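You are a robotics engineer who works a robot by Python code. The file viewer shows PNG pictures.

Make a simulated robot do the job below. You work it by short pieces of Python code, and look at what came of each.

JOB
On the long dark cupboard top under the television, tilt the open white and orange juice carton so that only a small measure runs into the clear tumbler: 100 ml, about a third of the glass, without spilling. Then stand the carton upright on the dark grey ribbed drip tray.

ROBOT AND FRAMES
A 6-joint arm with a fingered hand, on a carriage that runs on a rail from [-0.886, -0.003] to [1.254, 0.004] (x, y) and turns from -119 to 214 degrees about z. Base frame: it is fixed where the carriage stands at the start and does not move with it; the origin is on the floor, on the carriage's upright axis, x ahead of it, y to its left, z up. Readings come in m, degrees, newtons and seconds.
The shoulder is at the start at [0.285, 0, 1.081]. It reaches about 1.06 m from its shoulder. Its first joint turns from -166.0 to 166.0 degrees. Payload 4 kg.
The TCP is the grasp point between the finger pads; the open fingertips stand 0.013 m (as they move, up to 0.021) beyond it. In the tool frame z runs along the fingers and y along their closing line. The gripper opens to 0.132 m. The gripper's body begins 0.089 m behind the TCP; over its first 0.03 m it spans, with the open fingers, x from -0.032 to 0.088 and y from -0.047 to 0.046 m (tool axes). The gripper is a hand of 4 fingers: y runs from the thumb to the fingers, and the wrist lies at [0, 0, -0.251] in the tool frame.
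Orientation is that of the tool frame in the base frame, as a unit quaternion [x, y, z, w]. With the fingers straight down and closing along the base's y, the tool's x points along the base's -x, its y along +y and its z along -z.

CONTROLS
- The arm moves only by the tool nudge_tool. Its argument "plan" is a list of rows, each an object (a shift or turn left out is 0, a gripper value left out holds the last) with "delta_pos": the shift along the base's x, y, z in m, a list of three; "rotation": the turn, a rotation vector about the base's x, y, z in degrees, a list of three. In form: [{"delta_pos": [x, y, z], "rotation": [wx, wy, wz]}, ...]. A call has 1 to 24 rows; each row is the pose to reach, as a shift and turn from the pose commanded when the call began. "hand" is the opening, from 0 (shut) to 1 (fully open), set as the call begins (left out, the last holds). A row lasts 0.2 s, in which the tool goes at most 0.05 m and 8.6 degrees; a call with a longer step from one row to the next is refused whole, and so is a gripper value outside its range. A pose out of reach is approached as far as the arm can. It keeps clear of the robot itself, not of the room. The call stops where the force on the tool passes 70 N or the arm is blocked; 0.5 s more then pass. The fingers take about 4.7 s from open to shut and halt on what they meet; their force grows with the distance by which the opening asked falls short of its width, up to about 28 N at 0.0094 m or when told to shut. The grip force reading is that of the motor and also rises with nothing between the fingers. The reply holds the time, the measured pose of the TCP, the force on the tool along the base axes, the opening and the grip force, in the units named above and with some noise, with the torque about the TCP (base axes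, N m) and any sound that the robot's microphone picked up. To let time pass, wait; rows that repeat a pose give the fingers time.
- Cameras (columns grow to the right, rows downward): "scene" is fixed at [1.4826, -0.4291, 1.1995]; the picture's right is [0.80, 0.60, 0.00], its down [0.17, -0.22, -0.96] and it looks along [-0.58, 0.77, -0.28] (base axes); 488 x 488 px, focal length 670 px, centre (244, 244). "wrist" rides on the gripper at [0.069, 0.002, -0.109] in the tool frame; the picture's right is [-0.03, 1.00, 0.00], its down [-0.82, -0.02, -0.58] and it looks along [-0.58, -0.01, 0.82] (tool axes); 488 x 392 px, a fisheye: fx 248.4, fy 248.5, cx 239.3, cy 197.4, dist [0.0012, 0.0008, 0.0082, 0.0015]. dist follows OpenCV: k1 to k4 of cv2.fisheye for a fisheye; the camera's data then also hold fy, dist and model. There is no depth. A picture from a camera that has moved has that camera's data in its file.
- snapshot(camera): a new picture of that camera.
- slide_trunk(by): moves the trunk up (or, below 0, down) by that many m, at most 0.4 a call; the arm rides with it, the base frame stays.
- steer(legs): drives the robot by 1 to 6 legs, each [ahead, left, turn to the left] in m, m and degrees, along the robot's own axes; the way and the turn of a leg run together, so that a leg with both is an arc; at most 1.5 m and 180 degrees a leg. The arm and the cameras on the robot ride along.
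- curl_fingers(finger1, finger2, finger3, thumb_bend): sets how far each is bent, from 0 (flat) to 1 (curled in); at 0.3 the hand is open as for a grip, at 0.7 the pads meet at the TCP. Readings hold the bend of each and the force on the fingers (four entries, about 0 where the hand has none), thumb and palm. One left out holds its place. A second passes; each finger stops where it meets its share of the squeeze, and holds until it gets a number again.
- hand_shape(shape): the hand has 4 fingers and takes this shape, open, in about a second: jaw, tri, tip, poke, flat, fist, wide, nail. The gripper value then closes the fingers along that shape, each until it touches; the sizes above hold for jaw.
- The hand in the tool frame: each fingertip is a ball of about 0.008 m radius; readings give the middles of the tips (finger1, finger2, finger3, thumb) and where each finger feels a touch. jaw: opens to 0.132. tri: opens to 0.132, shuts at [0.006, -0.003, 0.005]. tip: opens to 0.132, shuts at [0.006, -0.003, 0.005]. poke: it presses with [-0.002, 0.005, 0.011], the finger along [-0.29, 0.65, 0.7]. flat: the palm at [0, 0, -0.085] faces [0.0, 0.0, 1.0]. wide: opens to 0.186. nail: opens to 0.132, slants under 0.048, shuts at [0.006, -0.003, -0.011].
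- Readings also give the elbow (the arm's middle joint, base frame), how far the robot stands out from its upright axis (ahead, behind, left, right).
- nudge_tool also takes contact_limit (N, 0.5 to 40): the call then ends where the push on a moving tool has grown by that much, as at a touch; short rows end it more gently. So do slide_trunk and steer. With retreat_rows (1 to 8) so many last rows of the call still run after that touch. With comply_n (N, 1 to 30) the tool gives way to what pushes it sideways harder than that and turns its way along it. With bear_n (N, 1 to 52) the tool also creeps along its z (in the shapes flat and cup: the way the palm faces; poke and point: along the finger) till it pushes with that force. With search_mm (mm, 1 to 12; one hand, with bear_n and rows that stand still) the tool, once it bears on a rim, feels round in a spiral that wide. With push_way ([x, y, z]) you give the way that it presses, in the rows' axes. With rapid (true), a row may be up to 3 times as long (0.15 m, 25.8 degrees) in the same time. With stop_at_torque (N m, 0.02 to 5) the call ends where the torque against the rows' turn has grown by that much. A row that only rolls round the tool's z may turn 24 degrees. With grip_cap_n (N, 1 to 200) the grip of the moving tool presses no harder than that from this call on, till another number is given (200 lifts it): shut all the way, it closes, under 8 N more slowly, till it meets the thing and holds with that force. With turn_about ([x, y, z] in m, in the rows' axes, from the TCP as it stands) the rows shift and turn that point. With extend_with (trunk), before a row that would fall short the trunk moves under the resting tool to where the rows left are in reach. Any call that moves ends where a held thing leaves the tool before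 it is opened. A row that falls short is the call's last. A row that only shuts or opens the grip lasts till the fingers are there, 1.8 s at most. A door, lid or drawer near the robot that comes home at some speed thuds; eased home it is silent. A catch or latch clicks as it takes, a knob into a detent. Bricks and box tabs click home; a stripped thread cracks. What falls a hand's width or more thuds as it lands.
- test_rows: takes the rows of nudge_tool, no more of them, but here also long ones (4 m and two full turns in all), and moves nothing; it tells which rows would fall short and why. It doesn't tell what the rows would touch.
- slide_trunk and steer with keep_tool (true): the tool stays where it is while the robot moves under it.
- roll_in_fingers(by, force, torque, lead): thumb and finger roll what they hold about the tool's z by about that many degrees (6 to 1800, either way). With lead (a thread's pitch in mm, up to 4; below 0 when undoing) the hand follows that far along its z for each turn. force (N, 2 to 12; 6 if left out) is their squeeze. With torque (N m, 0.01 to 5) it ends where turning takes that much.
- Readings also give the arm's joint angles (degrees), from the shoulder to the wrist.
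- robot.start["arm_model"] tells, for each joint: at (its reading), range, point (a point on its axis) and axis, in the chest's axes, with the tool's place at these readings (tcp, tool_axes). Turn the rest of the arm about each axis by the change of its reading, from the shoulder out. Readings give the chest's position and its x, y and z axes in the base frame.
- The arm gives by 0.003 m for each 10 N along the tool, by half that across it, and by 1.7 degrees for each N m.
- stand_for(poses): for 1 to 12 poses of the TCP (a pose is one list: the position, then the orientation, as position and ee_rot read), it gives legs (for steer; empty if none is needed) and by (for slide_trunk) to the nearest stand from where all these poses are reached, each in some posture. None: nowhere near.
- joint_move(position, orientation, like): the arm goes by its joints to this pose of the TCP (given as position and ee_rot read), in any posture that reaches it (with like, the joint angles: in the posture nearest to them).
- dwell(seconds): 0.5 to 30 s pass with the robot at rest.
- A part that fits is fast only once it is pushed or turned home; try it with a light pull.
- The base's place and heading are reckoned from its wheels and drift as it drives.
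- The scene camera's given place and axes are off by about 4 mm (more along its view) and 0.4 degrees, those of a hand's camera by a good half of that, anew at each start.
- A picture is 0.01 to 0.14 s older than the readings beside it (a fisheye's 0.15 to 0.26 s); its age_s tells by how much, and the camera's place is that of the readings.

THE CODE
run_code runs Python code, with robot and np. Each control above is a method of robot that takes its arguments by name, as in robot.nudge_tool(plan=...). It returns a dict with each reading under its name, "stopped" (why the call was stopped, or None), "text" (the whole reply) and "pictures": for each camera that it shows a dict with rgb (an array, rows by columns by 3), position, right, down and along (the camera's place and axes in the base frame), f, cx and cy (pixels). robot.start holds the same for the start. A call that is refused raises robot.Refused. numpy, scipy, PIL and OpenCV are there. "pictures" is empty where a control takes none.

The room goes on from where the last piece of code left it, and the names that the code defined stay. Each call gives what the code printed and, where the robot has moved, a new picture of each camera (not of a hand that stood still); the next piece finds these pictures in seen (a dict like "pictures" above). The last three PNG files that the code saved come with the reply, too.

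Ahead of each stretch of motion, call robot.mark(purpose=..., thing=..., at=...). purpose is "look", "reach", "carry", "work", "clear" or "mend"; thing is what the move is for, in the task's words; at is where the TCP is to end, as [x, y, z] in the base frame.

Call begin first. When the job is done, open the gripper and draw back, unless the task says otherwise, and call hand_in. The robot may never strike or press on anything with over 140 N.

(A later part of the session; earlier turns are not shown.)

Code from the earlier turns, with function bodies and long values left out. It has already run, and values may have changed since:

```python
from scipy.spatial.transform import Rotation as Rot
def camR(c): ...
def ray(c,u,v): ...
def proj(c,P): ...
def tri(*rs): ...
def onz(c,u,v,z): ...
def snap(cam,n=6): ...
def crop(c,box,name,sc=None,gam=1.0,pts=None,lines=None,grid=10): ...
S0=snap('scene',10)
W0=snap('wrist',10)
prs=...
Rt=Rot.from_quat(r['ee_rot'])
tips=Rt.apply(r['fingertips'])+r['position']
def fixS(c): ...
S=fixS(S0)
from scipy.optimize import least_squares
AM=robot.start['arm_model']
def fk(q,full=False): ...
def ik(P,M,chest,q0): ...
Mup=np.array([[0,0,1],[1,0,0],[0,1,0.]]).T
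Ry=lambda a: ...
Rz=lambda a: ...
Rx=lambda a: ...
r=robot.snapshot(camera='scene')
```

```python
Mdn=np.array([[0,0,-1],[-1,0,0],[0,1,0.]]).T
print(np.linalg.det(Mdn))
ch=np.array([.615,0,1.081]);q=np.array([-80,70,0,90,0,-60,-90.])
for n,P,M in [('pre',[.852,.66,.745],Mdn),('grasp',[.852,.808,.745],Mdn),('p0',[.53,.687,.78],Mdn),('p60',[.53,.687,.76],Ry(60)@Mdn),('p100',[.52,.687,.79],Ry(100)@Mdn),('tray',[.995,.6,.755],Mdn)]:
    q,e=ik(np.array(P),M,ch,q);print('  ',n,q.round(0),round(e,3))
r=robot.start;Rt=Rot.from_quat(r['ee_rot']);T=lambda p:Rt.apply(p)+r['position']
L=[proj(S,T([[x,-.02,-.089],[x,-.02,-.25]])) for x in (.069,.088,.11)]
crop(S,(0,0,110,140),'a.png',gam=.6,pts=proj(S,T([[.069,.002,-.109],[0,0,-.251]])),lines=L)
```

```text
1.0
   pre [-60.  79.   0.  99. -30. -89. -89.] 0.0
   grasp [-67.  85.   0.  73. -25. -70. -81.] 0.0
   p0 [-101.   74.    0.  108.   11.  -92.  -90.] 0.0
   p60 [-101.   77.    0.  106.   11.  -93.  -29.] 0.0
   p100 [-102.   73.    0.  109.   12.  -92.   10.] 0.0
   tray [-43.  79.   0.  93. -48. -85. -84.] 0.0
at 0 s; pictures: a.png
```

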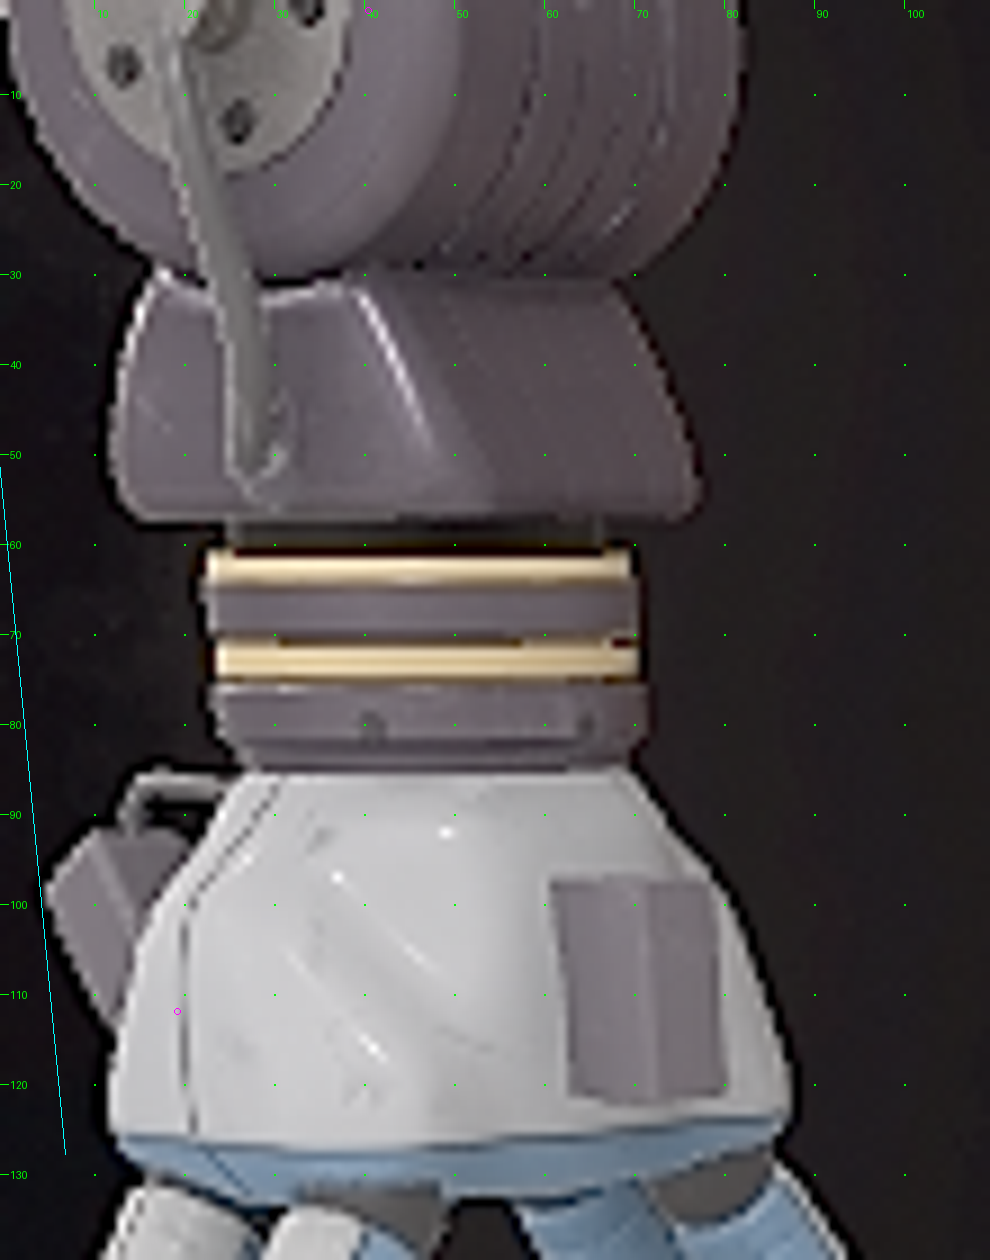

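```python
robot.mark(purpose='reach',thing='juice carton',at=[0.852,0.808,0.745])
r=robot.steer(legs=[[0.33,0,0]]);print(r['text'])
W1=snap('wrist',6);S1=fixS(snap('scene',6));r1=r
crop(W1,(330,0,488,160),'c.png',gam=.6)
```

```text
t: 2.3
position: [1.0636, 0.1404, 1.0149]
ee_rot: [0.0, 1.0, 0.0, 0.0]
wrist_force: [-0.1, 0.3, -0.2]
wrist_torque: [-0.01, 0.0, 0.0]
finger_gap: 0.1321
finger_force: 0.0
shape: jaw
bend: [0.3, 0.3, 0.3, 0.3]
finger forces: [0.2, 0.0, 0.0, 0.0, 0.0, 0.0]
fingertips: [[0.018, 0.0743, 0.0048], [-0.0184, 0.0739, 0.0045], [-0.0189, -0.0742, 0.0053], [0.018, -0.0736, 0.0043]]
joint angles: [-17.1, 16.3, 0.0, 113.6, 0.0, 50.1, -72.9]
elbow: [0.763, 0.0451, 1.4752]
trunk travel left (down, up): [-0.397, 0.232]
robot x, y, heading: [0.3281, 0.0017, 0.3]
stands out: [1.156, 1.444, 0.301, 0.238]
chest position: [0.6134, 0.0018, 1.0815]
chest axes: [[1.0, 0.0023, 0.0], [-0.0023, 1.0, 0.0], [0.0, 0.0, 1.0]]
at 2 s; pictures: scene, wrist, c.png
```

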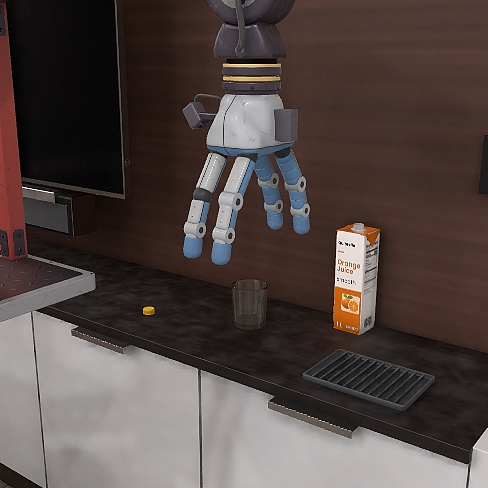

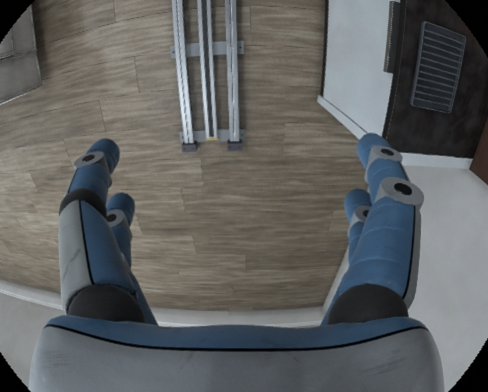

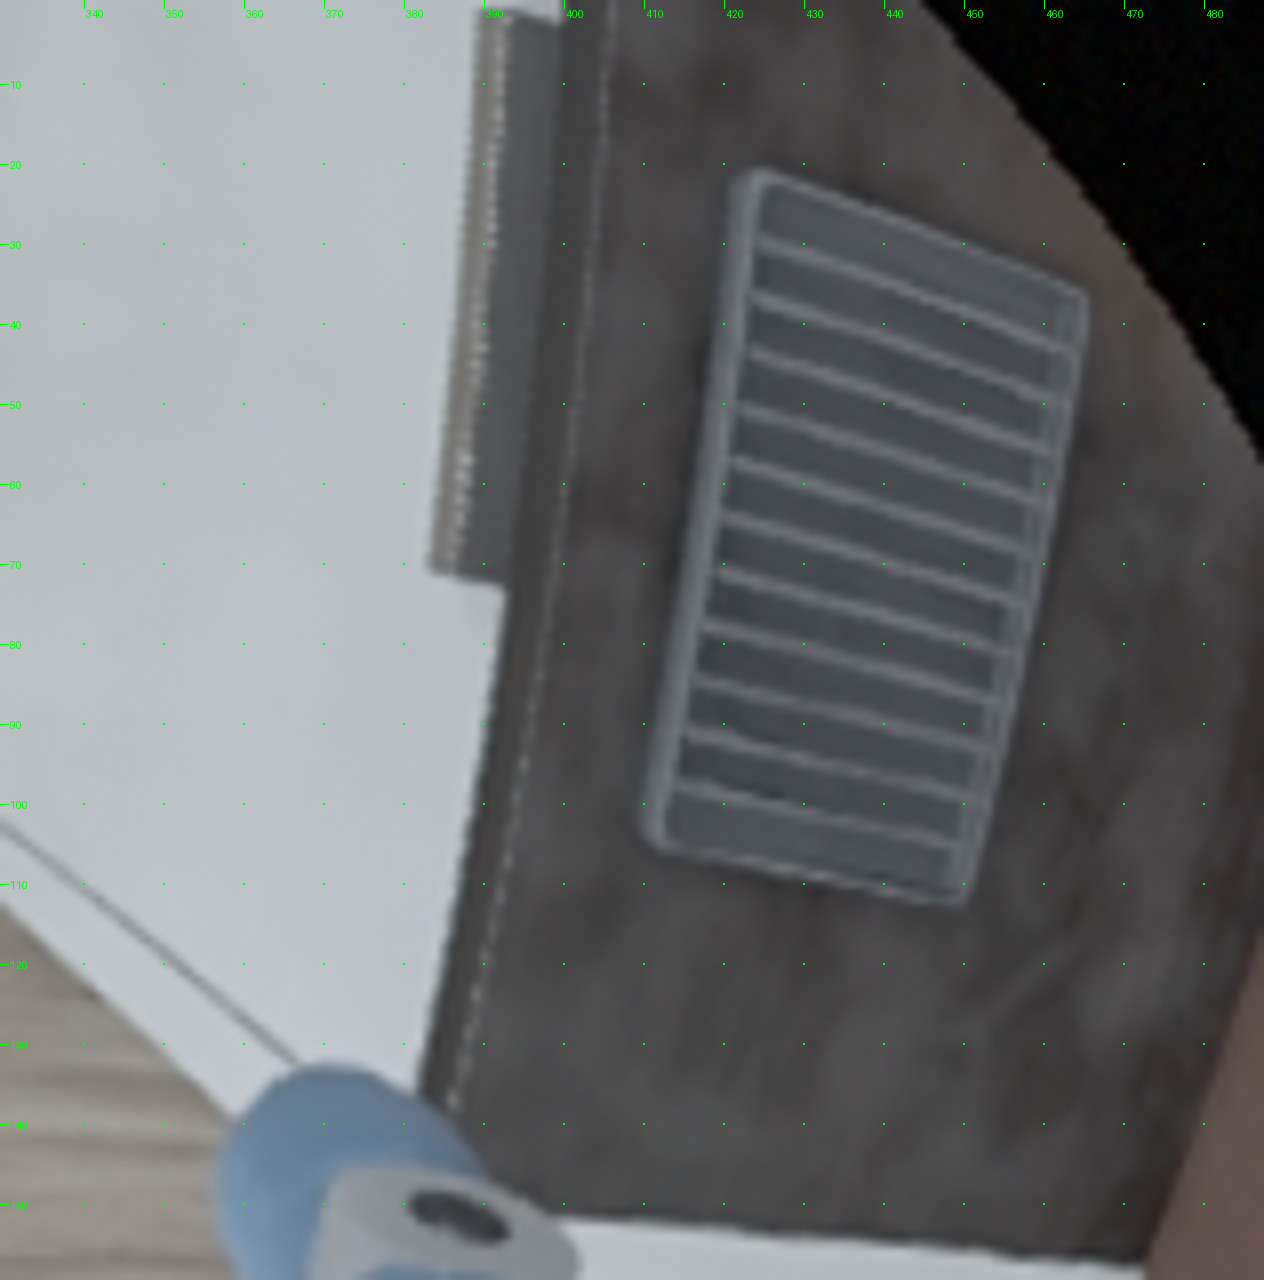

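```python
Rt=Rot.from_quat(r1['ee_rot']);T=lambda p:Rt.apply(p)+r1['position']
print(proj(S1,T(r1['fingertips'])))
crop(S1,(170,80,330,275),'a.png',pts=proj(S1,T(r1['fingertips']+[[.069,.002,-.109]])),lines=[proj(S1,T([[x,-.012,-.089],[x,-.012,-.25]])) for x in (.088,.1)])
for k,a,b in [('t1',(338.5,348),(466,36)),('t2',(435.5,376),(450.7,113)),('t3',(403,406),(411,105.7)),('t4',(301,373.5),(423.5,19.7))]:
    print(k,tri(ray(S1,*a),ray(W1,*b)))
for z in (.7,.75,.8): print('plate',onz(S1,95,273,z))
from scipy.spatial.transform import Slerp
from scipy.interpolate import CubicSpline
cmdP=np.array(r1['position']);cmdM=Rot.from_quat(r1['ee_rot']).as_matrix()
def rows(poses):
    return [{'delta_pos':[float(x) for x in (np.array(P)-cmdP)],'rotation':[float(x) for x in Rot.from_matrix(M@cmdM.T).as_rotvec(degrees=True)]} for P,M in poses]
def steps(poses):
    ps=[(cmdP,cmdM)]+list(poses)
    return max(np.linalg.norm(np.array(a[0])-b[0]) for a,b in zip(ps,ps[1:])),max(np.degrees(Rot.from_matrix(a[1]@b[1].T).magnitude()) for a,b in zip(ps,ps[1:]))
def go(poses,**kw):
    global cmdP,cmdM
    r=robot.nudge_tool(plan=rows(poses),**kw)
    if r['stopped']: cmdP=np.array(r['position']);cmdM=Rot.from_quat(r['ee_rot']).as_matrix()
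    else: cmdP=np.array(poses[-1][0],float);cmdM=poses[-1][1]
    return r
def ease(n,a=.3):
    t=np.linspace(0,1,2001);v=np.minimum(1,np.minimum(t,1-t)/a);s=np.cumsum(v);s=(s-s[0])/(s[-1]-s[0])
    return np.interp(np.arange(1,n+1)/n,t,s)
def bez(cp,s):
    cp=[np.array(p,float) for p in cp]
    while len(cp)>1: cp=[a+(b-a)*s for a,b in zip(cp,cp[1:])]
    return cp[0]
sl=Slerp([0,1],Rot.from_matrix([cmdM,Mdn]))
cp=[cmdP,[.87,.36,.88],[.852,.69,.748]]
ch=np.array(r1['chest position']);q=np.array(r1['joint angles'])
for s_ in np.linspace(0,1,11):
    P=bez(cp,s_);M=sl(s_).as_matrix();q,e=ik(P,M,ch,q)
    print(round(s_,1),P,q.round(0),round(e,3),'wrist',P-M[:,2]*.251,'cam',P+M@[.069,0,-.109],M@[-.58,0,.82])
```

```text
[[275.0231 220.4586]
 [300.7624 224.75  ]
 [221.1085 254.6271]
 [193.328  247.3419]]
t1 (array([0.8936, 0.6713, 0.6369]), [0.0005029468894435197, 0.0005029468894434485])
t2 (array([1.093 , 0.6753, 0.6345]), [0.0003917901585075938, 0.0003917901585077025])
t3 (array([1.0934, 0.5317, 0.6375]), [0.0003395041411593101, 0.00033950414115927786])
t4 (array([0.8928, 0.5321, 0.6362]), [0.000293361999568472, 0.0002933619995686088])
plate [0.2862 0.5728 0.7   ]
plate [0.406  0.4725 0.75  ]
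plate [0.5257 0.3722 0.8   ]
0.0 [1.0636 0.1404 1.0149] [-17.  16.   0. 114.  -0.  50. -73.] 0.0 wrist [1.0636 0.1404 1.2659] cam [0.9946 0.1404 1.1239] [ 0.58  0.   -0.82]
0.1 [1.0266 0.1854 0.9879] [-22.  13.   0. 125.   8.  34. -82.] 0.0 wrist [0.9983 0.1535 1.2353] cam [0.9464 0.1638 1.0866] [ 0.664   0.1698 -0.7342]
0.2 [0.9932 0.2327 0.9611] [ -27.   12.    0.  135.   28.   18. -103.] 0.0 wrist [0.9415 0.1665 1.1976] cam [0.9057 0.1897 1.0456] [ 0.7155  0.3357 -0.6198]
0.3 [0.9632 0.2821 0.9342] [ -33.   15.    0.  142.  108.   12. -184.] 0.0 wrist [0.894  0.1809 1.1533] cam [0.873  0.2191 1.0015] [ 0.7322  0.4904 -0.4818]
0.4 [0.9368 0.3337 0.9074] [ -39.   21.    0.  146.  151.   27. -230.] 0.0 wrist [0.8568 0.1984 1.1031] cam [0.8483 0.253  0.9552] [ 0.7135  0.6271 -0.3263]
0.5 [0.9139 0.3876 0.8807] [ -45.   31.    0.  147.  161.   46. -243.] 0.0 wrist [0.8302 0.2203 1.0481] cam [0.8316 0.2919 0.9074] [ 0.66  0.74 -0.16]
0.6 [0.8945 0.4437 0.8541] [ -51.   42.    0.  143.  164.   63. -250.] 0.0 wrist [0.8145 0.248  0.9894] cam [0.8225 0.3367 0.8591] [0.5742 0.824  0.0098]
0.7 [0.8786 0.5019 0.8275] [ -55.   53.    0.  136.  164.   75. -255.] 0.0 wrist [0.8094 0.2829 0.9286] cam [0.8207 0.3878 0.8112] [0.4598 0.8755 0.1757]
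0.8 [0.8662 0.5624 0.8009] [ -58.   62.    0.  126.  161.   82. -260.] 0.0 wrist [0.8145 0.3259 0.8671] cam [0.8256 0.4455 0.7646] [0.3218 0.8922 0.3304]
0.9 [0.8574 0.6251 0.7744] [ -60.   71.    0.  112.  157.   86. -265.] 0.0 wrist [0.8291 0.3778 0.8064] cam [0.8363 0.5099 0.7203] [0.1663 0.8735 0.4671]
1.0 [0.852 0.69  0.748] [ -61.   80.    0.   95.  151.   85. -268.] 0.0 wrist [0.852 0.439 0.748] cam [0.852 0.581 0.679] [0.   0.82 0.58]
at 2 s; pictures: a.png
```

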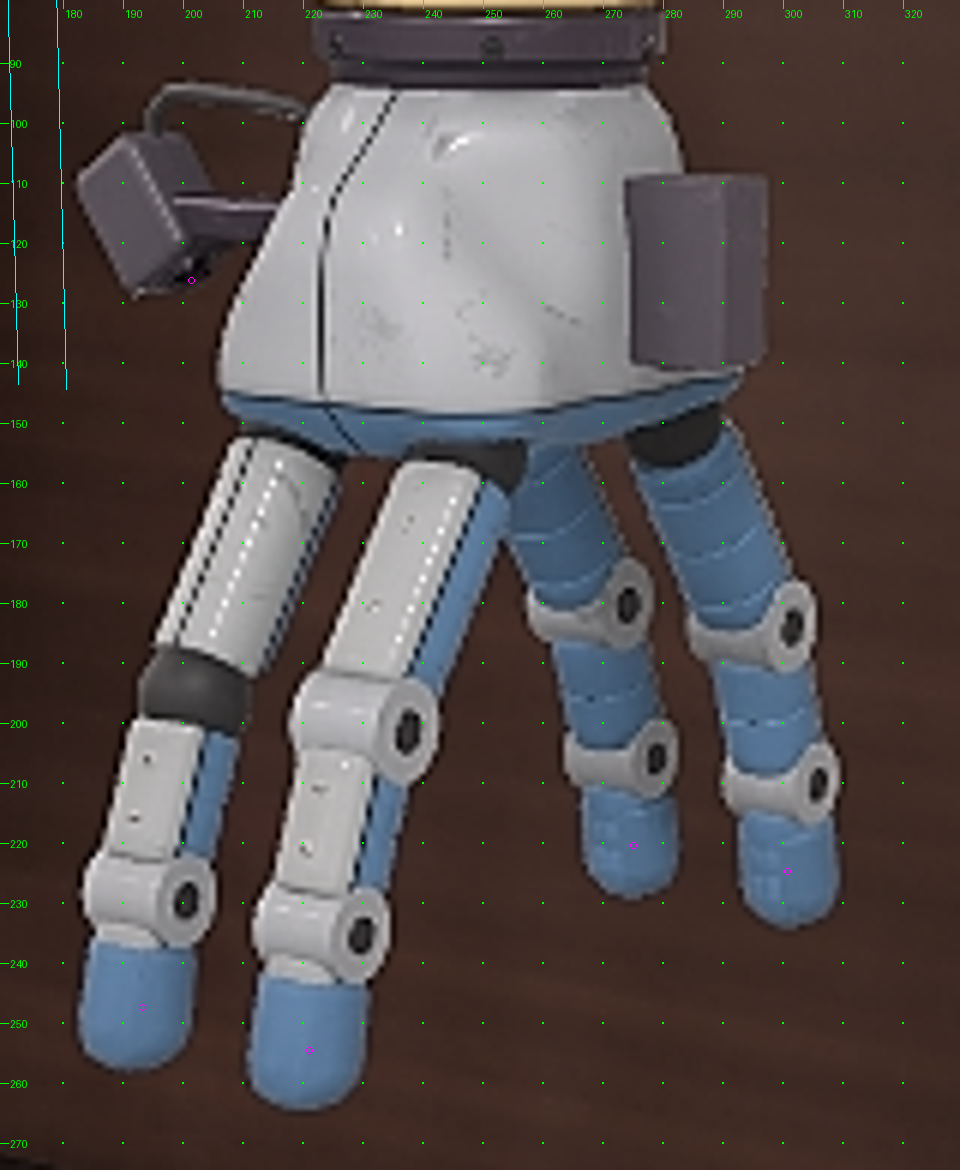

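```python
Pw=np.array([.856,.55,.83]);Mw=Rx(-32)@Mdn
qw,e=ik(Pw,Mw,ch,np.array([-55,55,0,110,-30,-50,-80.]));print(qw,e)
q0=np.array(r1['joint angles'])
for s_ in np.linspace(0,1,9):
    P,M=fk(q0+(qw-q0)*s_);print(P+ch,M[:,2])
```

```text
[-54.1003  48.1461   0.     127.0905 -37.8287 -54.1947 -86.55  ] 3.642395274283672e-08
[1.0641 0.1405 1.0154] [-0.0001 -0.     -1.    ]
[1.0908 0.1786 0.976 ] [ 0.1388  0.0018 -0.9903]
[1.1069 0.2274 0.9413] [ 0.2615  0.0548 -0.9637]
[1.1087 0.2854 0.9109] [ 0.3509  0.156  -0.9233]
[1.093  0.3487 0.8845] [ 0.392   0.2948 -0.8715]
[1.0584 0.4125 0.8625] [ 0.375   0.4537 -0.8084]
[1.0051 0.4708 0.8453] [ 0.298   0.6122 -0.7325]
[0.936  0.5181 0.8342] [ 0.1678  0.7492 -0.6407]
[0.856 0.55  0.83 ] [ 0.      0.848  -0.5299]
at 2 s; pictures: none, as the robot has not moved
```

```python
robot.mark(purpose='reach',thing='juice carton',at=[0.852,0.808,0.745])
r=robot.joint_move(position=Pw.tolist(),orientation=Rot.from_matrix(Mw).as_quat().tolist(),like=qw.tolist());print(r['text'])
cmdP=Pw.copy();cmdM=Mw.copy();r2=r
W2=snap('wrist',8);S2=fixS(snap('scene',4))
Z=.626
def circ(c,rad,z,n=48): a=np.linspace(0,2*np.pi,n);return np.c_[c[0]+rad*np.cos(a),c[1]+rad*np.sin(a),np.full(n,z)]
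G=onz(S,249,323.3,Z);FL=onz(S,332.3,327.7,Z);FR=onz(S,359,335,Z);print(G,FL,FR)
H=np.array([0,0,.222])
crop(W2,(0,0,488,392),'a.png',sc=3,gam=.7,grid=50,lines=[proj(W2,circ(G,.033,Z)),proj(W2,circ(G,.039,Z+.091)),proj(W2,[FL,FR,FR+H,FL+H,FL])])
```

```text
t: 5.6
position: [0.8559, 0.5492, 0.8299]
ee_rot: [0.618, -0.618, -0.344, -0.342]
wrist_force: [-0.3, 0.4, -0.2]
wrist_torque: [0.01, 0.03, -0.01]
finger_gap: 0.1321
finger_force: 0.1
shape: jaw
bend: [0.3, 0.3, 0.3, 0.3]
finger forces: [0.0, 0.0, 0.0, 0.1, 0.0, 0.0]
fingertips: [[0.018, 0.0743, 0.0048], [-0.0184, 0.0739, 0.0045], [-0.0189, -0.0742, 0.0053], [0.018, -0.0736, 0.0043]]
joint angles: [-54.1, 48.0, 0.0, 127.2, -37.8, -54.1, -86.4]
elbow: [0.8138, 0.2788, 1.3378]
trunk travel left (down, up): [-0.397, 0.232]
robot x, y, heading: [0.329, -0.0004, -0.0]
stands out: [1.155, 1.445, 0.574, 0.238]
chest position: [0.6142, 0.0017, 1.0806]
chest axes: [[1.0, 0.0023, 0.0], [-0.0023, 1.0, 0.0], [0.0, 0.0, 1.0]]
[0.6587 0.6872 0.626 ] [0.8192 0.7769 0.626 ] [0.8845 0.7763 0.626 ]
at 6 s; pictures: scene, wrist, a.png
```

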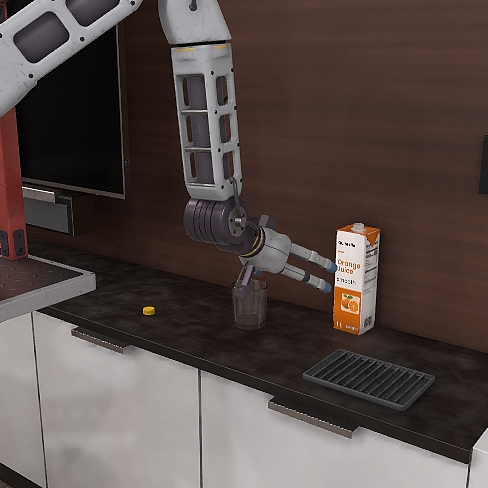

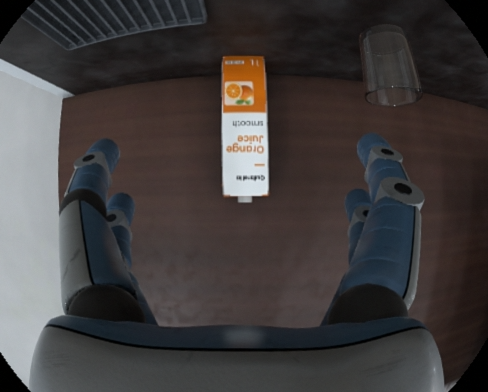

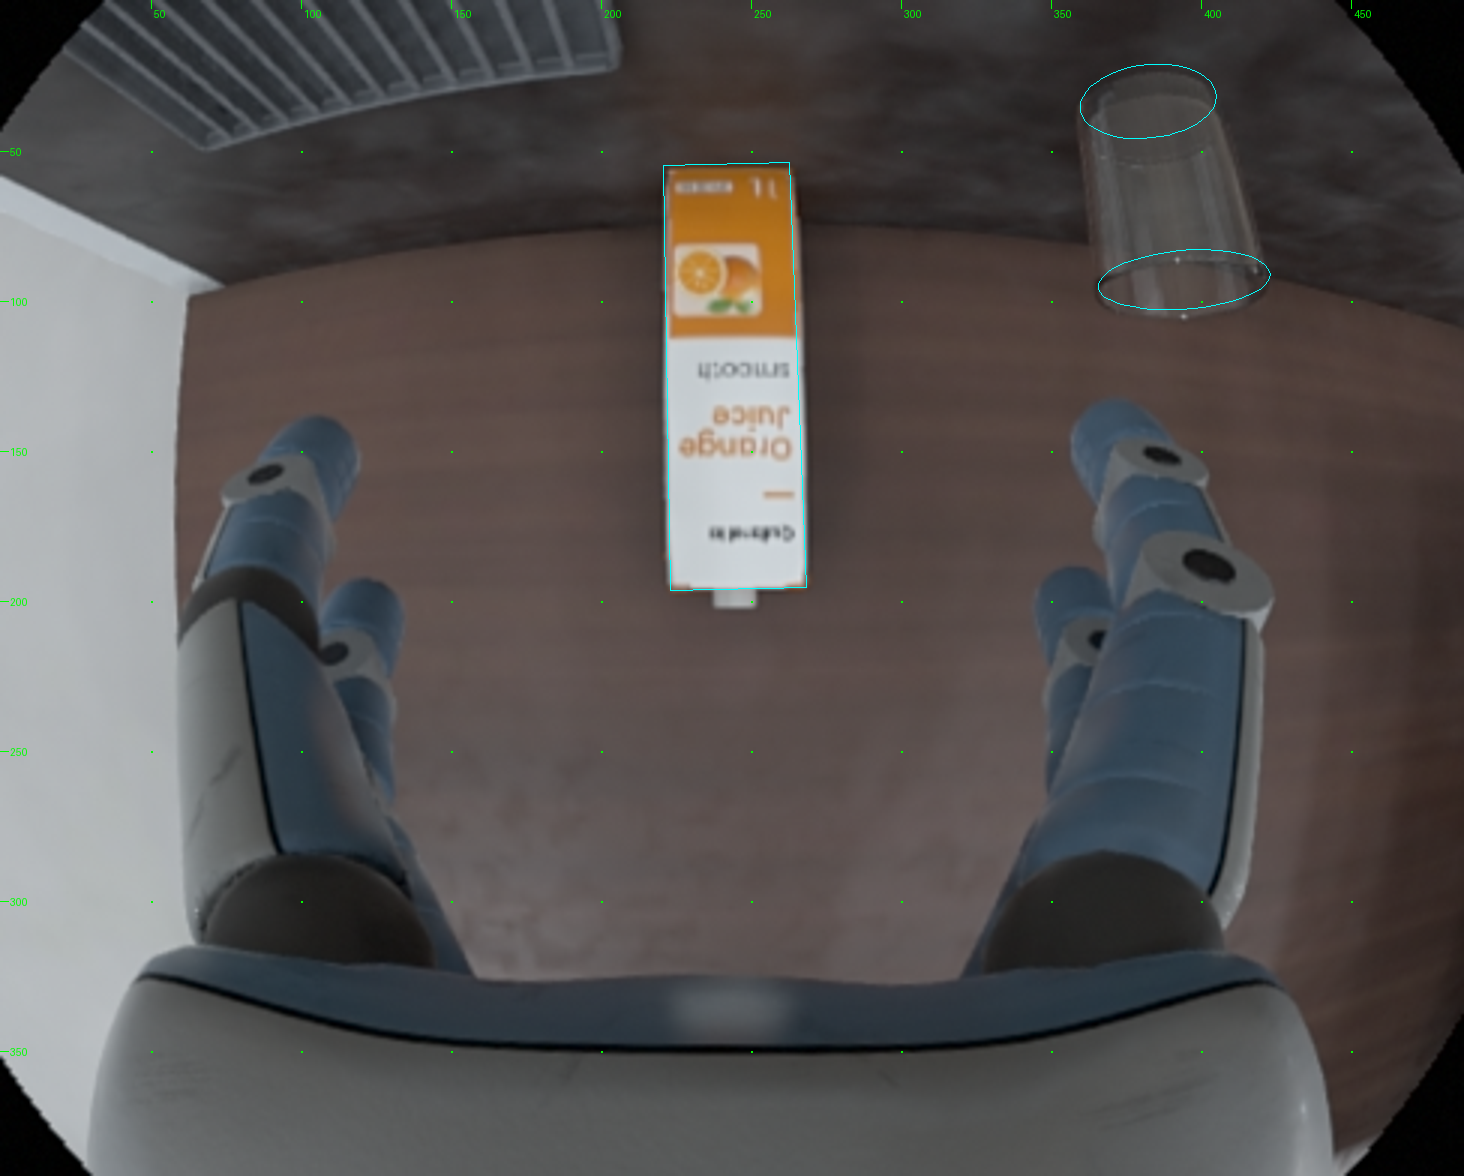

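```python
crop(W2,(345,10,440,115),'a.png',gam=.55)
crop(W2,(205,45,285,210),'b.png',gam=.8)
crop(S,(330,215,385,250),'c.png',gam=.9,grid=5)
```

```text
at 6 s; pictures: a.png, b.png, c.png
```

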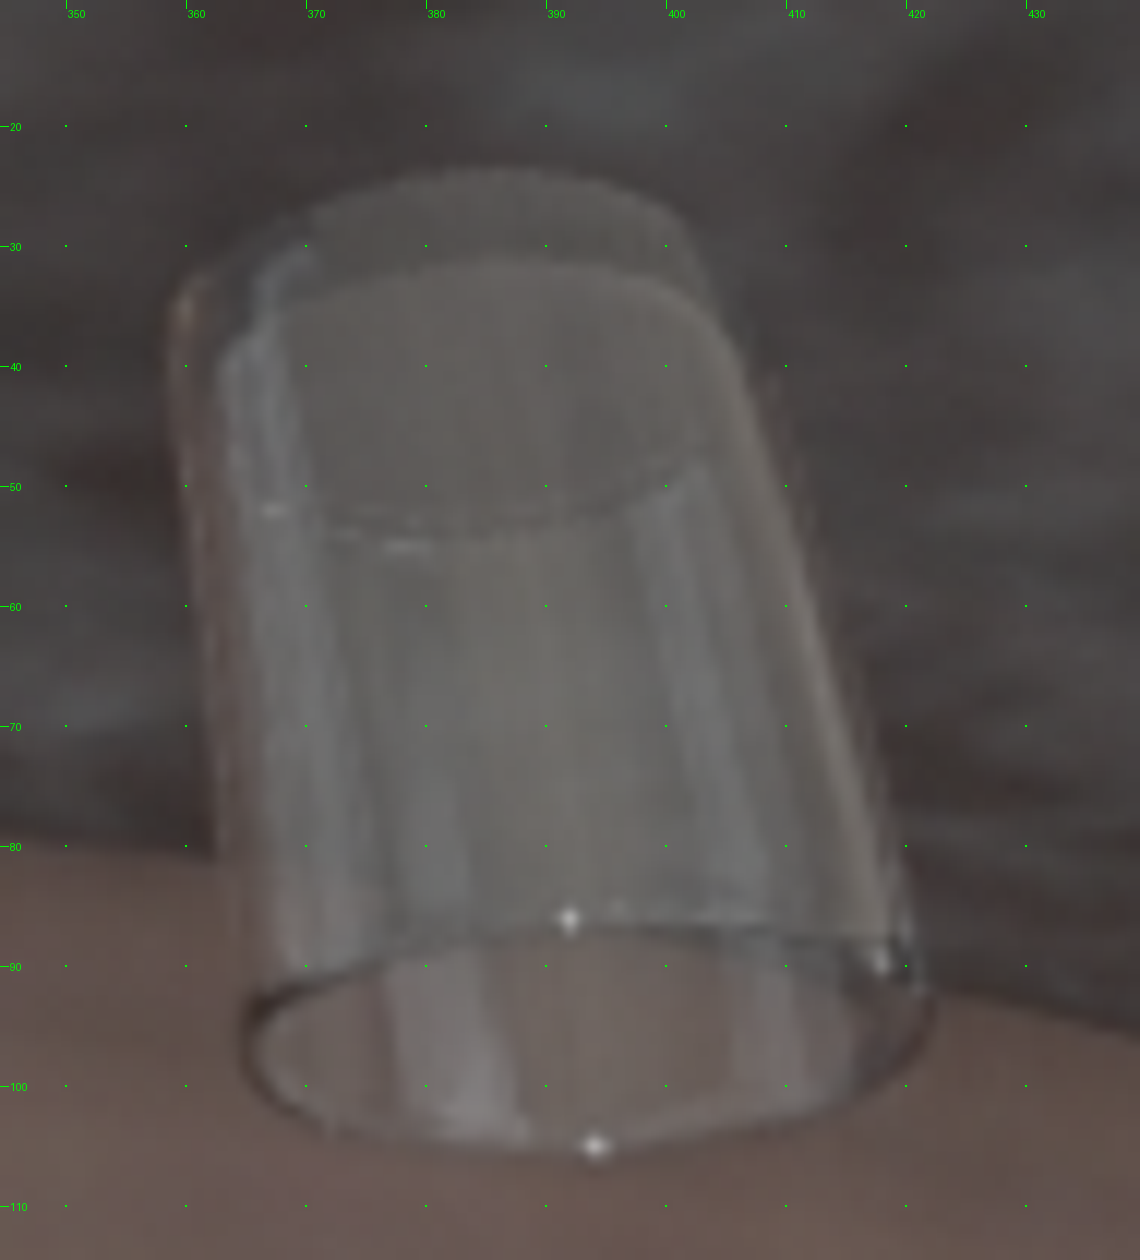

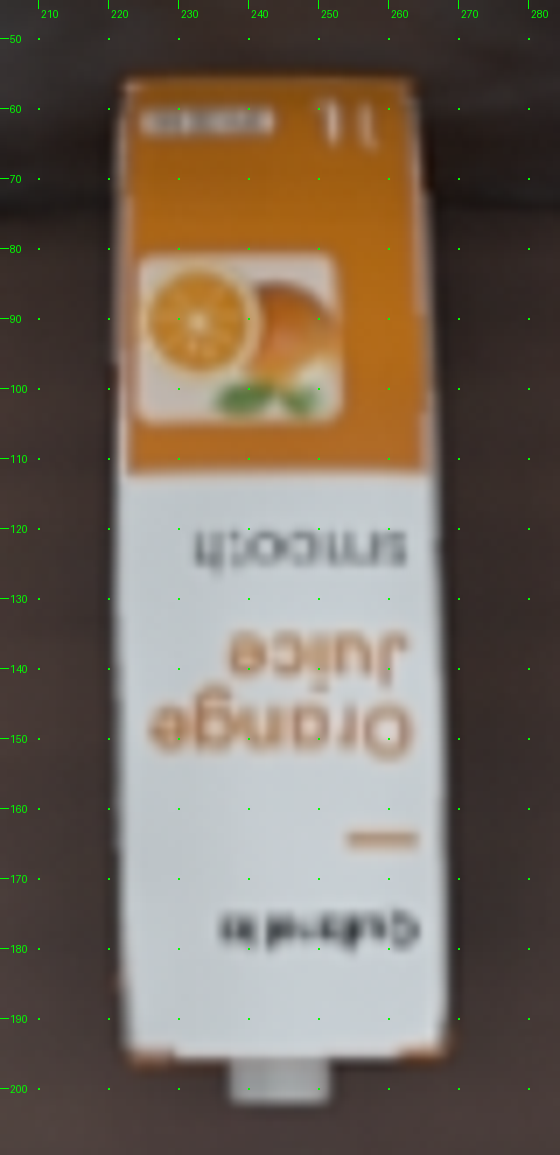

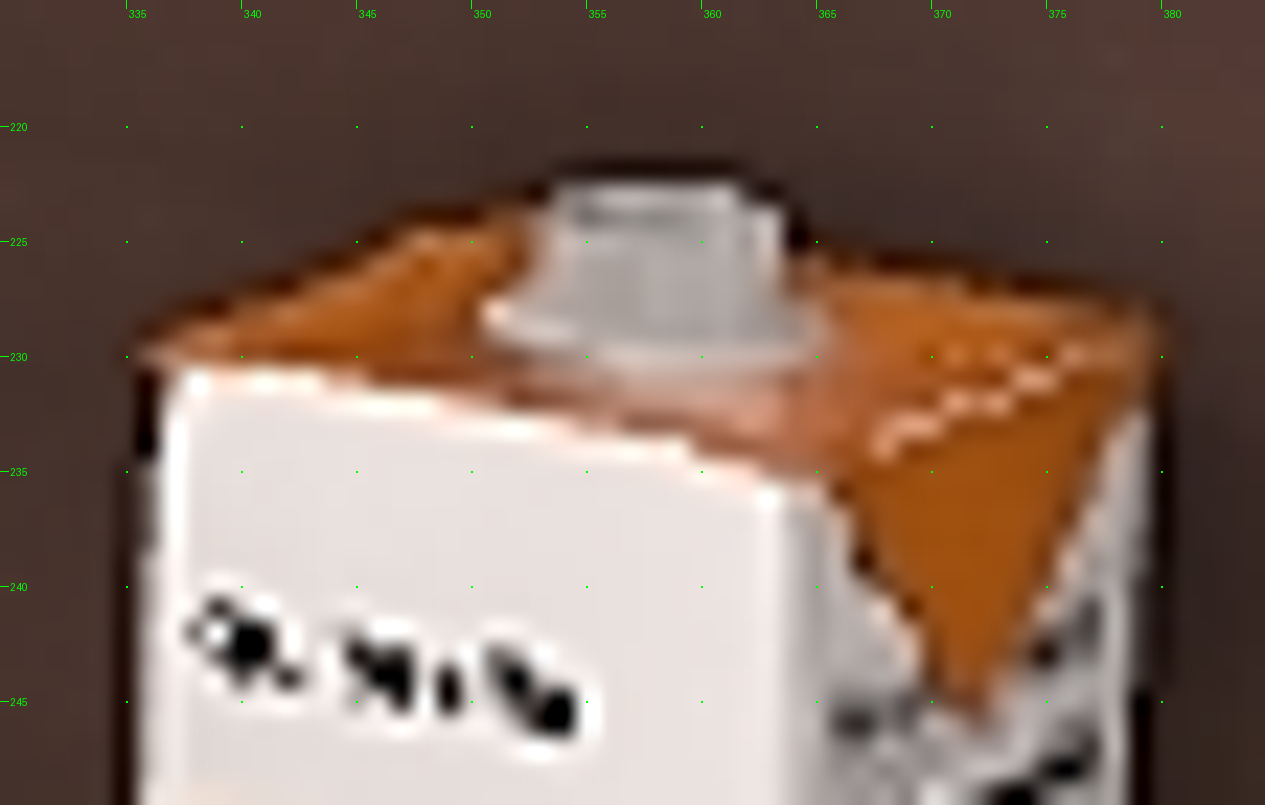

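```python
for k,a,b in [('FL',(332.3,327.7),(263.7,55.3)),('FR',(359,335),(222,55.7)),('tFL',(335.5,229.7),(268.3,195.5)),('tFR',(364.3,234.7),(222.3,196.3)),('slice',(353,305.5),(233,90.3)),('spout',(358.2,223.6),(244.5,201.3)),('rim',(249,284.5),(393.5,95.5)),('floor',(249,319),(384,42))]:
    print(k,tri(ray(S,*a),ray(W2,*b)))
def fitc(obs,x0):
    def f(x):
        e=[]
        for c,ps,w in obs:
            C=proj(c,circ(x[:2],x[3],x[2],1500))
            e+=[w*np.min(np.linalg.norm(C-p,axis=1)) for p in np.array(ps)]
        return e
    r=least_squares(f,x0,x_scale=.001,diff_step=1e-4);return r.x,np.abs(r.fun).max()
print('rim',fitc([(S,[(231,284.5),(267.3,284.7),(250,278.6),(249,290.3),(236,280.3),(263,288.3)],1),(W2,[(364.7,96),(422,93),(394,105.5),(392,86),(372,103.6),(414,101.5),(376,89.3),(410,86.7)],1)],[.659,.687,.718,.039]))
print('base',fitc([(S,[(249,329.5),(235,326),(263,326),(240,328.5),(258,328.7)],1),(W2,[(386,23.5),(400,27),(370,27.3),(360.5,33),(378,24.5),(395,24.7)],1)],[.659,.687,.626,.033]))
print('floor',fitc([(S,[(249,324.3),(249,314),(235,320),(263.5,319.5),(240,323)],1),(W2,[(386,31),(381,53.3),(363,41),(405,39),(400,49),(400,33.5),(370,34.5)],1)],[.659,.687,.636,.031]))
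```

```text
FL (array([0.8168, 0.7821, 0.6248]), [0.0011402741513911374, 0.001140274151391076])
FR (array([0.8829, 0.7804, 0.6251]), [0.0008963740286522904, 0.0008963740286523534])
tFL (array([0.8196, 0.7734, 0.8481]), [0.00017581021454604655, 0.00017581021454602053])
tFR (array([0.8854, 0.7751, 0.8477]), [5.63615530953295e-06, 5.6361553094491205e-06])
slice (array([0.8666, 0.7772, 0.6892]), [0.00042624291707431424, 0.00042624291707429933])
spout (array([0.8532, 0.8097, 0.8587]), [0.0006782331029951399, 0.0006782331029951873])
rim (array([0.7536, 0.5593, 0.7725]), [0.0005314776047225985, 0.0005314776047226558])
floor (array([0.6491, 0.7004, 0.6296]), [0.00011459407047333933, 0.0001145940704730714])
rim (array([0.6561, 0.6936, 0.7182, 0.0402]), np.float64(1.3033141865777684))
base (array([0.6451, 0.7072, 0.6166, 0.0365]), np.float64(0.5256457093675434))
floor (array([0.6468, 0.7045, 0.6284, 0.033 ]), np.float64(0.6633612742574033))
at 6 s; pictures: none, as the robot has not moved
```

```python
Pg=np.array([.8515,.805,.745])
cp=[cmdP,[.8525,.63,.748],[.8515,.69,.745],Pg]
sl=Slerp([0,1],Rot.from_matrix([cmdM,Mdn]))
sm=lambda x:(lambda t:t*t*(3-2*t))(np.clip(x,0,1))
poses=[(bez(cp,s_),sl(1-(1-min(1,s_/.75))**1.5).as_matrix()) for s_ in ease(16,.35)]
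poses+=[poses[-1]]*3
print(steps(poses),min((P+M@[.09,0,-.12])[2] for P,M in poses))
t=robot.test_rows(plan=rows(poses));print(t['text'])
```

```text
(np.float64(0.025596282987171162), np.float64(4.807022543923819)) 0.655
every row is in reach
fingertips at the last pose, as now bent (base frame): [[0.778, 0.81, 0.727], [0.778, 0.81, 0.763], [0.926, 0.81, 0.763], [0.926, 0.81, 0.727]]
at 6 s; pictures: scene, wrist
```

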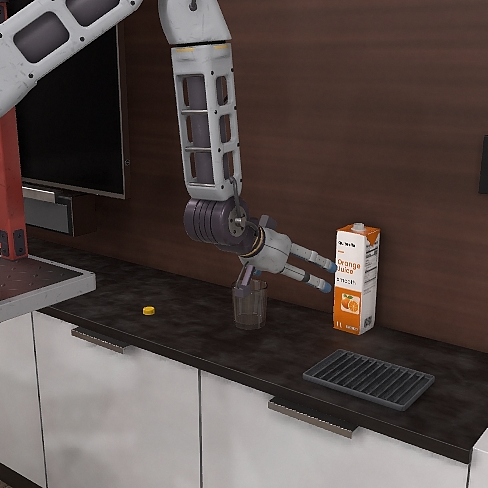

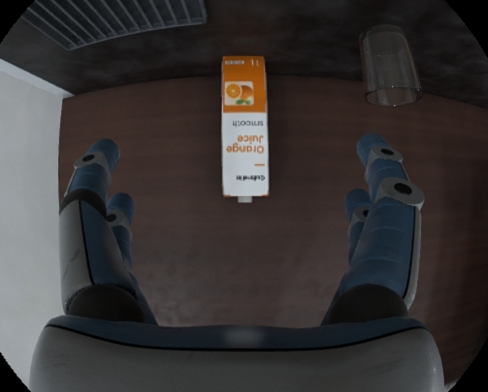

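```python
robot.mark(purpose='reach',thing='juice carton',at=Pg.tolist())
r=go(poses,hand=0.74);print(r['text']);r3=r
W3=snap('wrist',6);S3=fixS(snap('scene',4))
crop(W3,(0,0,488,392),'a.png',sc=3,gam=.7,grid=50)
crop(S3,(220,200,400,370),'b.png',gam=.7)
```

```text
t: 9.4
position: [0.8521, 0.8056, 0.7446]
ee_rot: [0.501, -0.5, -0.499, -0.499]
wrist_force: [0.9, 0.1, -0.2]
mean force: [-0.13, 0.12, 0.23]
wrist_torque: [0.01, -0.01, -0.01]
finger_gap: 0.0973
finger_force: 0.0
shape: jaw
bend: [0.41, 0.41, 0.41, 0.4]
finger forces: [0.1, 0.0, 0.0, 0.0, 0.1, 0.1]
fingertips: [[0.0177, 0.0565, 0.0048], [-0.0178, 0.0566, 0.0045], [-0.0181, -0.0572, 0.0052], [0.0181, -0.0568, 0.006]]
joint angles: [-66.6, 84.7, 0.0, 73.8, -24.9, -70.1, -81.1]
elbow: [0.7867, 0.3912, 1.0833]
joints allow a turn about the tool's z of: [250.0, -90.0]
trunk travel left (down, up): [-0.397, 0.232]
robot x, y, heading: [0.329, -0.0004, -0.0]
stands out: [1.155, 1.445, 0.818, 0.238]
chest position: [0.6142, 0.0017, 1.0806]
chest axes: [[1.0, 0.0023, 0.0], [-0.0023, 1.0, 0.0], [0.0, 0.0, 1.0]]
at 9 s; pictures: scene, wrist, a.png, b.png
```

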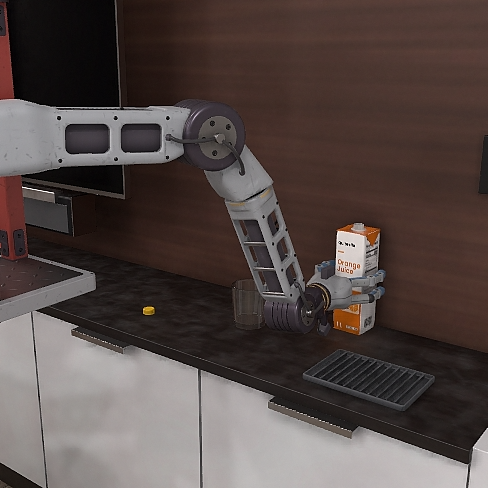

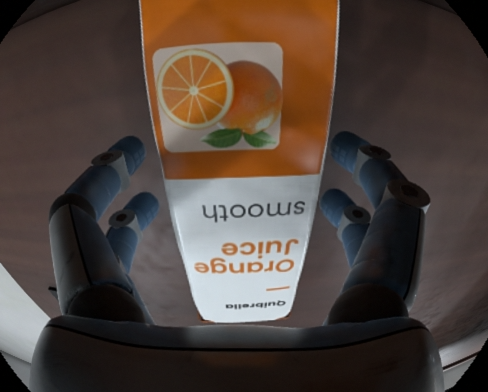

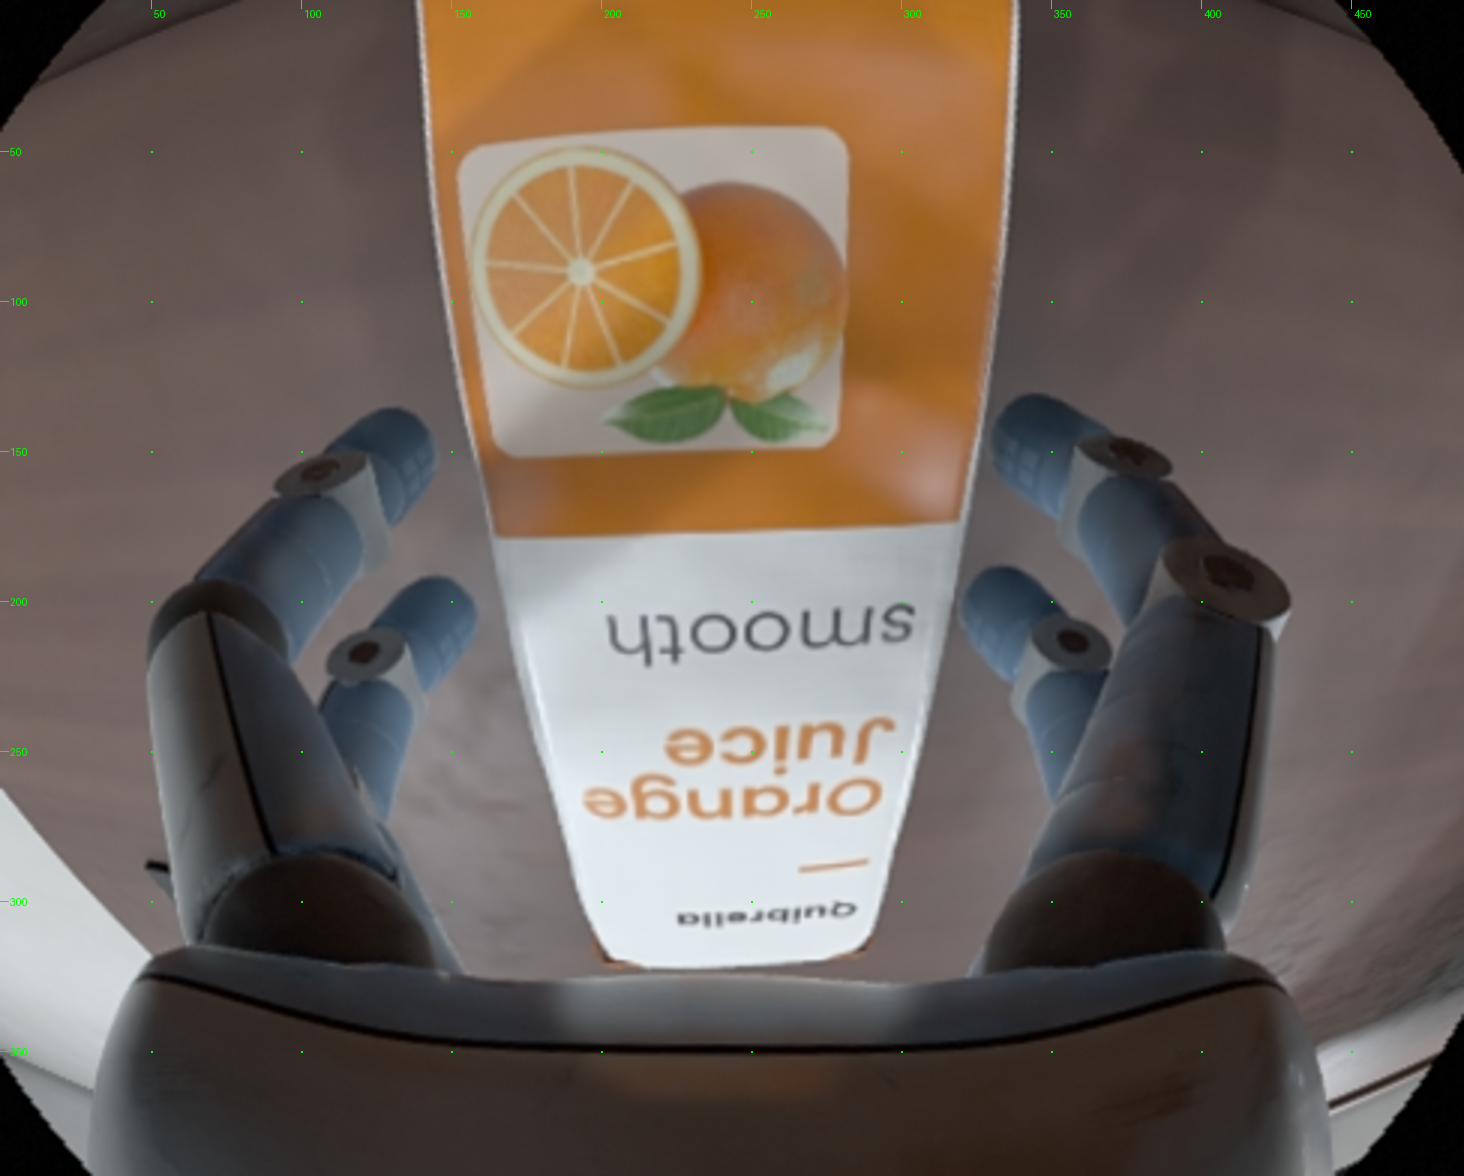

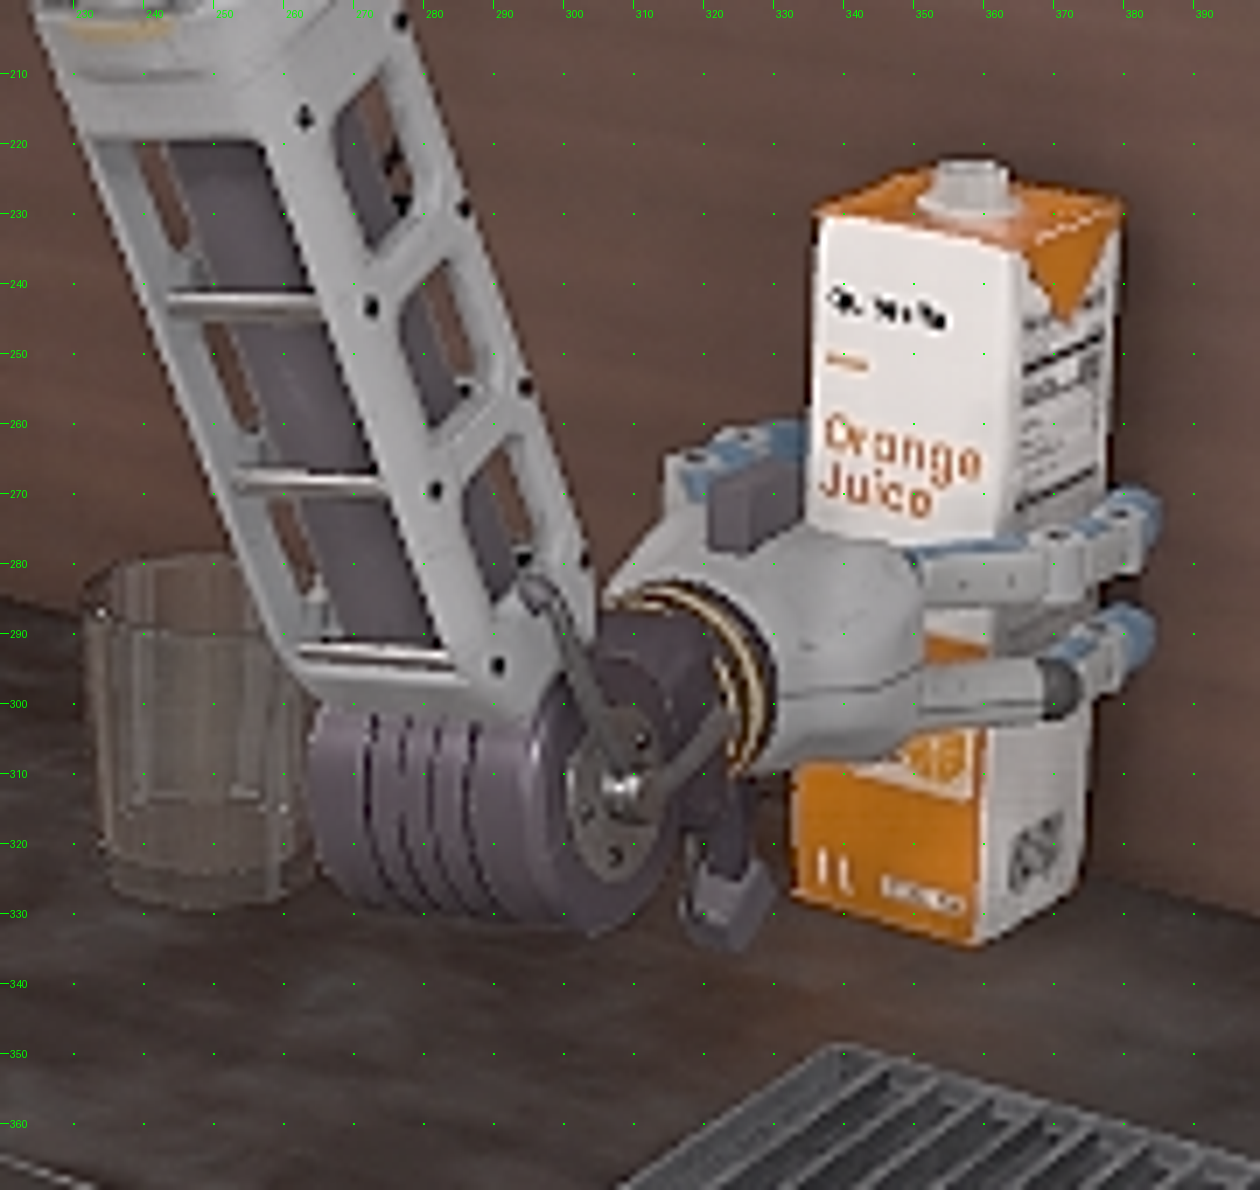

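```python
print(tri(ray(S,353,305.5),ray(W3,193,90)),tri(ray(W2,233,90.3),ray(W3,193,90)))
def ony(c,u,v,y):
    o,d=ray(c,u,v);return o+d*(y-o[1])/d[1]
for y in (.775,.778,.781):
    print(y,[ony(W3,*p,y) for p in [(162.5,179),(321.5,173),(138.5,2),(339,2),(199,320),(290,316)]])
print(tri(ray(S,364.3,234.7),ray(W3,199,320)),tri(ray(S,335.5,229.7),ray(W3,290,316)))
```

```text
(array([0.8669, 0.7762, 0.6893]), [0.00021479055141320044, 0.00021479055141324983]) (array([0.8668, 0.7771, 0.6896]), [0.00016688008073147207, 0.0001668800807316871])
0.775 [array([0.8822, 0.775 , 0.722 ]), array([0.8213, 0.775 , 0.7208]), array([0.8817, 0.775 , 0.6579]), array([0.8207, 0.775 , 0.6595]), array([0.8836, 0.775 , 0.8351]), array([0.8208, 0.775 , 0.8313])]
0.778 [array([0.8833, 0.778 , 0.7237]), array([0.8202, 0.778 , 0.7225]), array([0.8829, 0.778 , 0.6572]), array([0.8196, 0.778 , 0.6589]), array([0.8848, 0.778 , 0.8411]), array([0.8196, 0.778 , 0.8372])]
0.781 [array([0.8845, 0.781 , 0.7255]), array([0.8191, 0.781 , 0.7243]), array([0.884 , 0.781 , 0.6566]), array([0.8184, 0.781 , 0.6583]), array([0.886 , 0.781 , 0.8471]), array([0.8184, 0.781 , 0.8431])]
(array([0.8845, 0.7797, 0.846 ]), [0.0013630312839671697, 0.0013630312839674125]) (array([0.8166, 0.7817, 0.8459]), [0.001479586264669334, 0.0014795862646693153])
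at 9 s; pictures: none, as the robot has not moved
```

```python
robot.mark(purpose='reach',thing='juice carton',at=Pg.tolist())
r=go([(cmdP,cmdM)]*8,hand=0.0,grip_cap_n=18);print(r['text']);r4=r
W4=snap('wrist',6)
crop(W4,(0,0,488,392),'a.png',sc=3,gam=.7,grid=50)
```

```text
t: 13.0
position: [0.8522, 0.8057, 0.7447]
ee_rot: [0.501, -0.501, -0.499, -0.5]
wrist_force: [0.2, 0.8, -0.2]
mean force: [0.0, 0.2, 0.04]
wrist_torque: [-0.02, -0.02, -0.05]
finger_gap: 0.0602
finger_force: 18.0
shape: jaw
bend: [0.51, 0.51, 0.53, 0.52]
finger forces: [14.8, 14.8, 14.6, 0.1, 15.5, 0.0]
fingertips: [[0.0171, 0.0401, 0.0047], [-0.0185, 0.0405, 0.0044], [-0.0175, -0.0376, 0.0048], [0.0183, -0.0373, 0.0052]]
touch: [[0.0175, 0.0351, 0.0049], [-0.0175, 0.0351, 0.0055], [-0.0181, -0.0322, 0.0052], [0.0183, -0.0321, 0.0051]]
joint angles: [-66.6, 84.7, 0.0, 73.8, -24.9, -70.1, -81.2]
elbow: [0.7867, 0.3912, 1.0833]
joints allow a turn about the tool's z of: [250.0, -90.0]
trunk travel left (down, up): [-0.397, 0.232]
robot x, y, heading: [0.329, -0.0004, -0.0]
stands out: [1.155, 1.445, 0.82, 0.238]
chest position: [0.6142, 0.0018, 1.0806]
chest axes: [[1.0, 0.0023, 0.0], [-0.0023, 1.0, 0.0], [0.0, 0.0, 1.0]]
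at 13 s; pictures: scene, wrist, a.png
```

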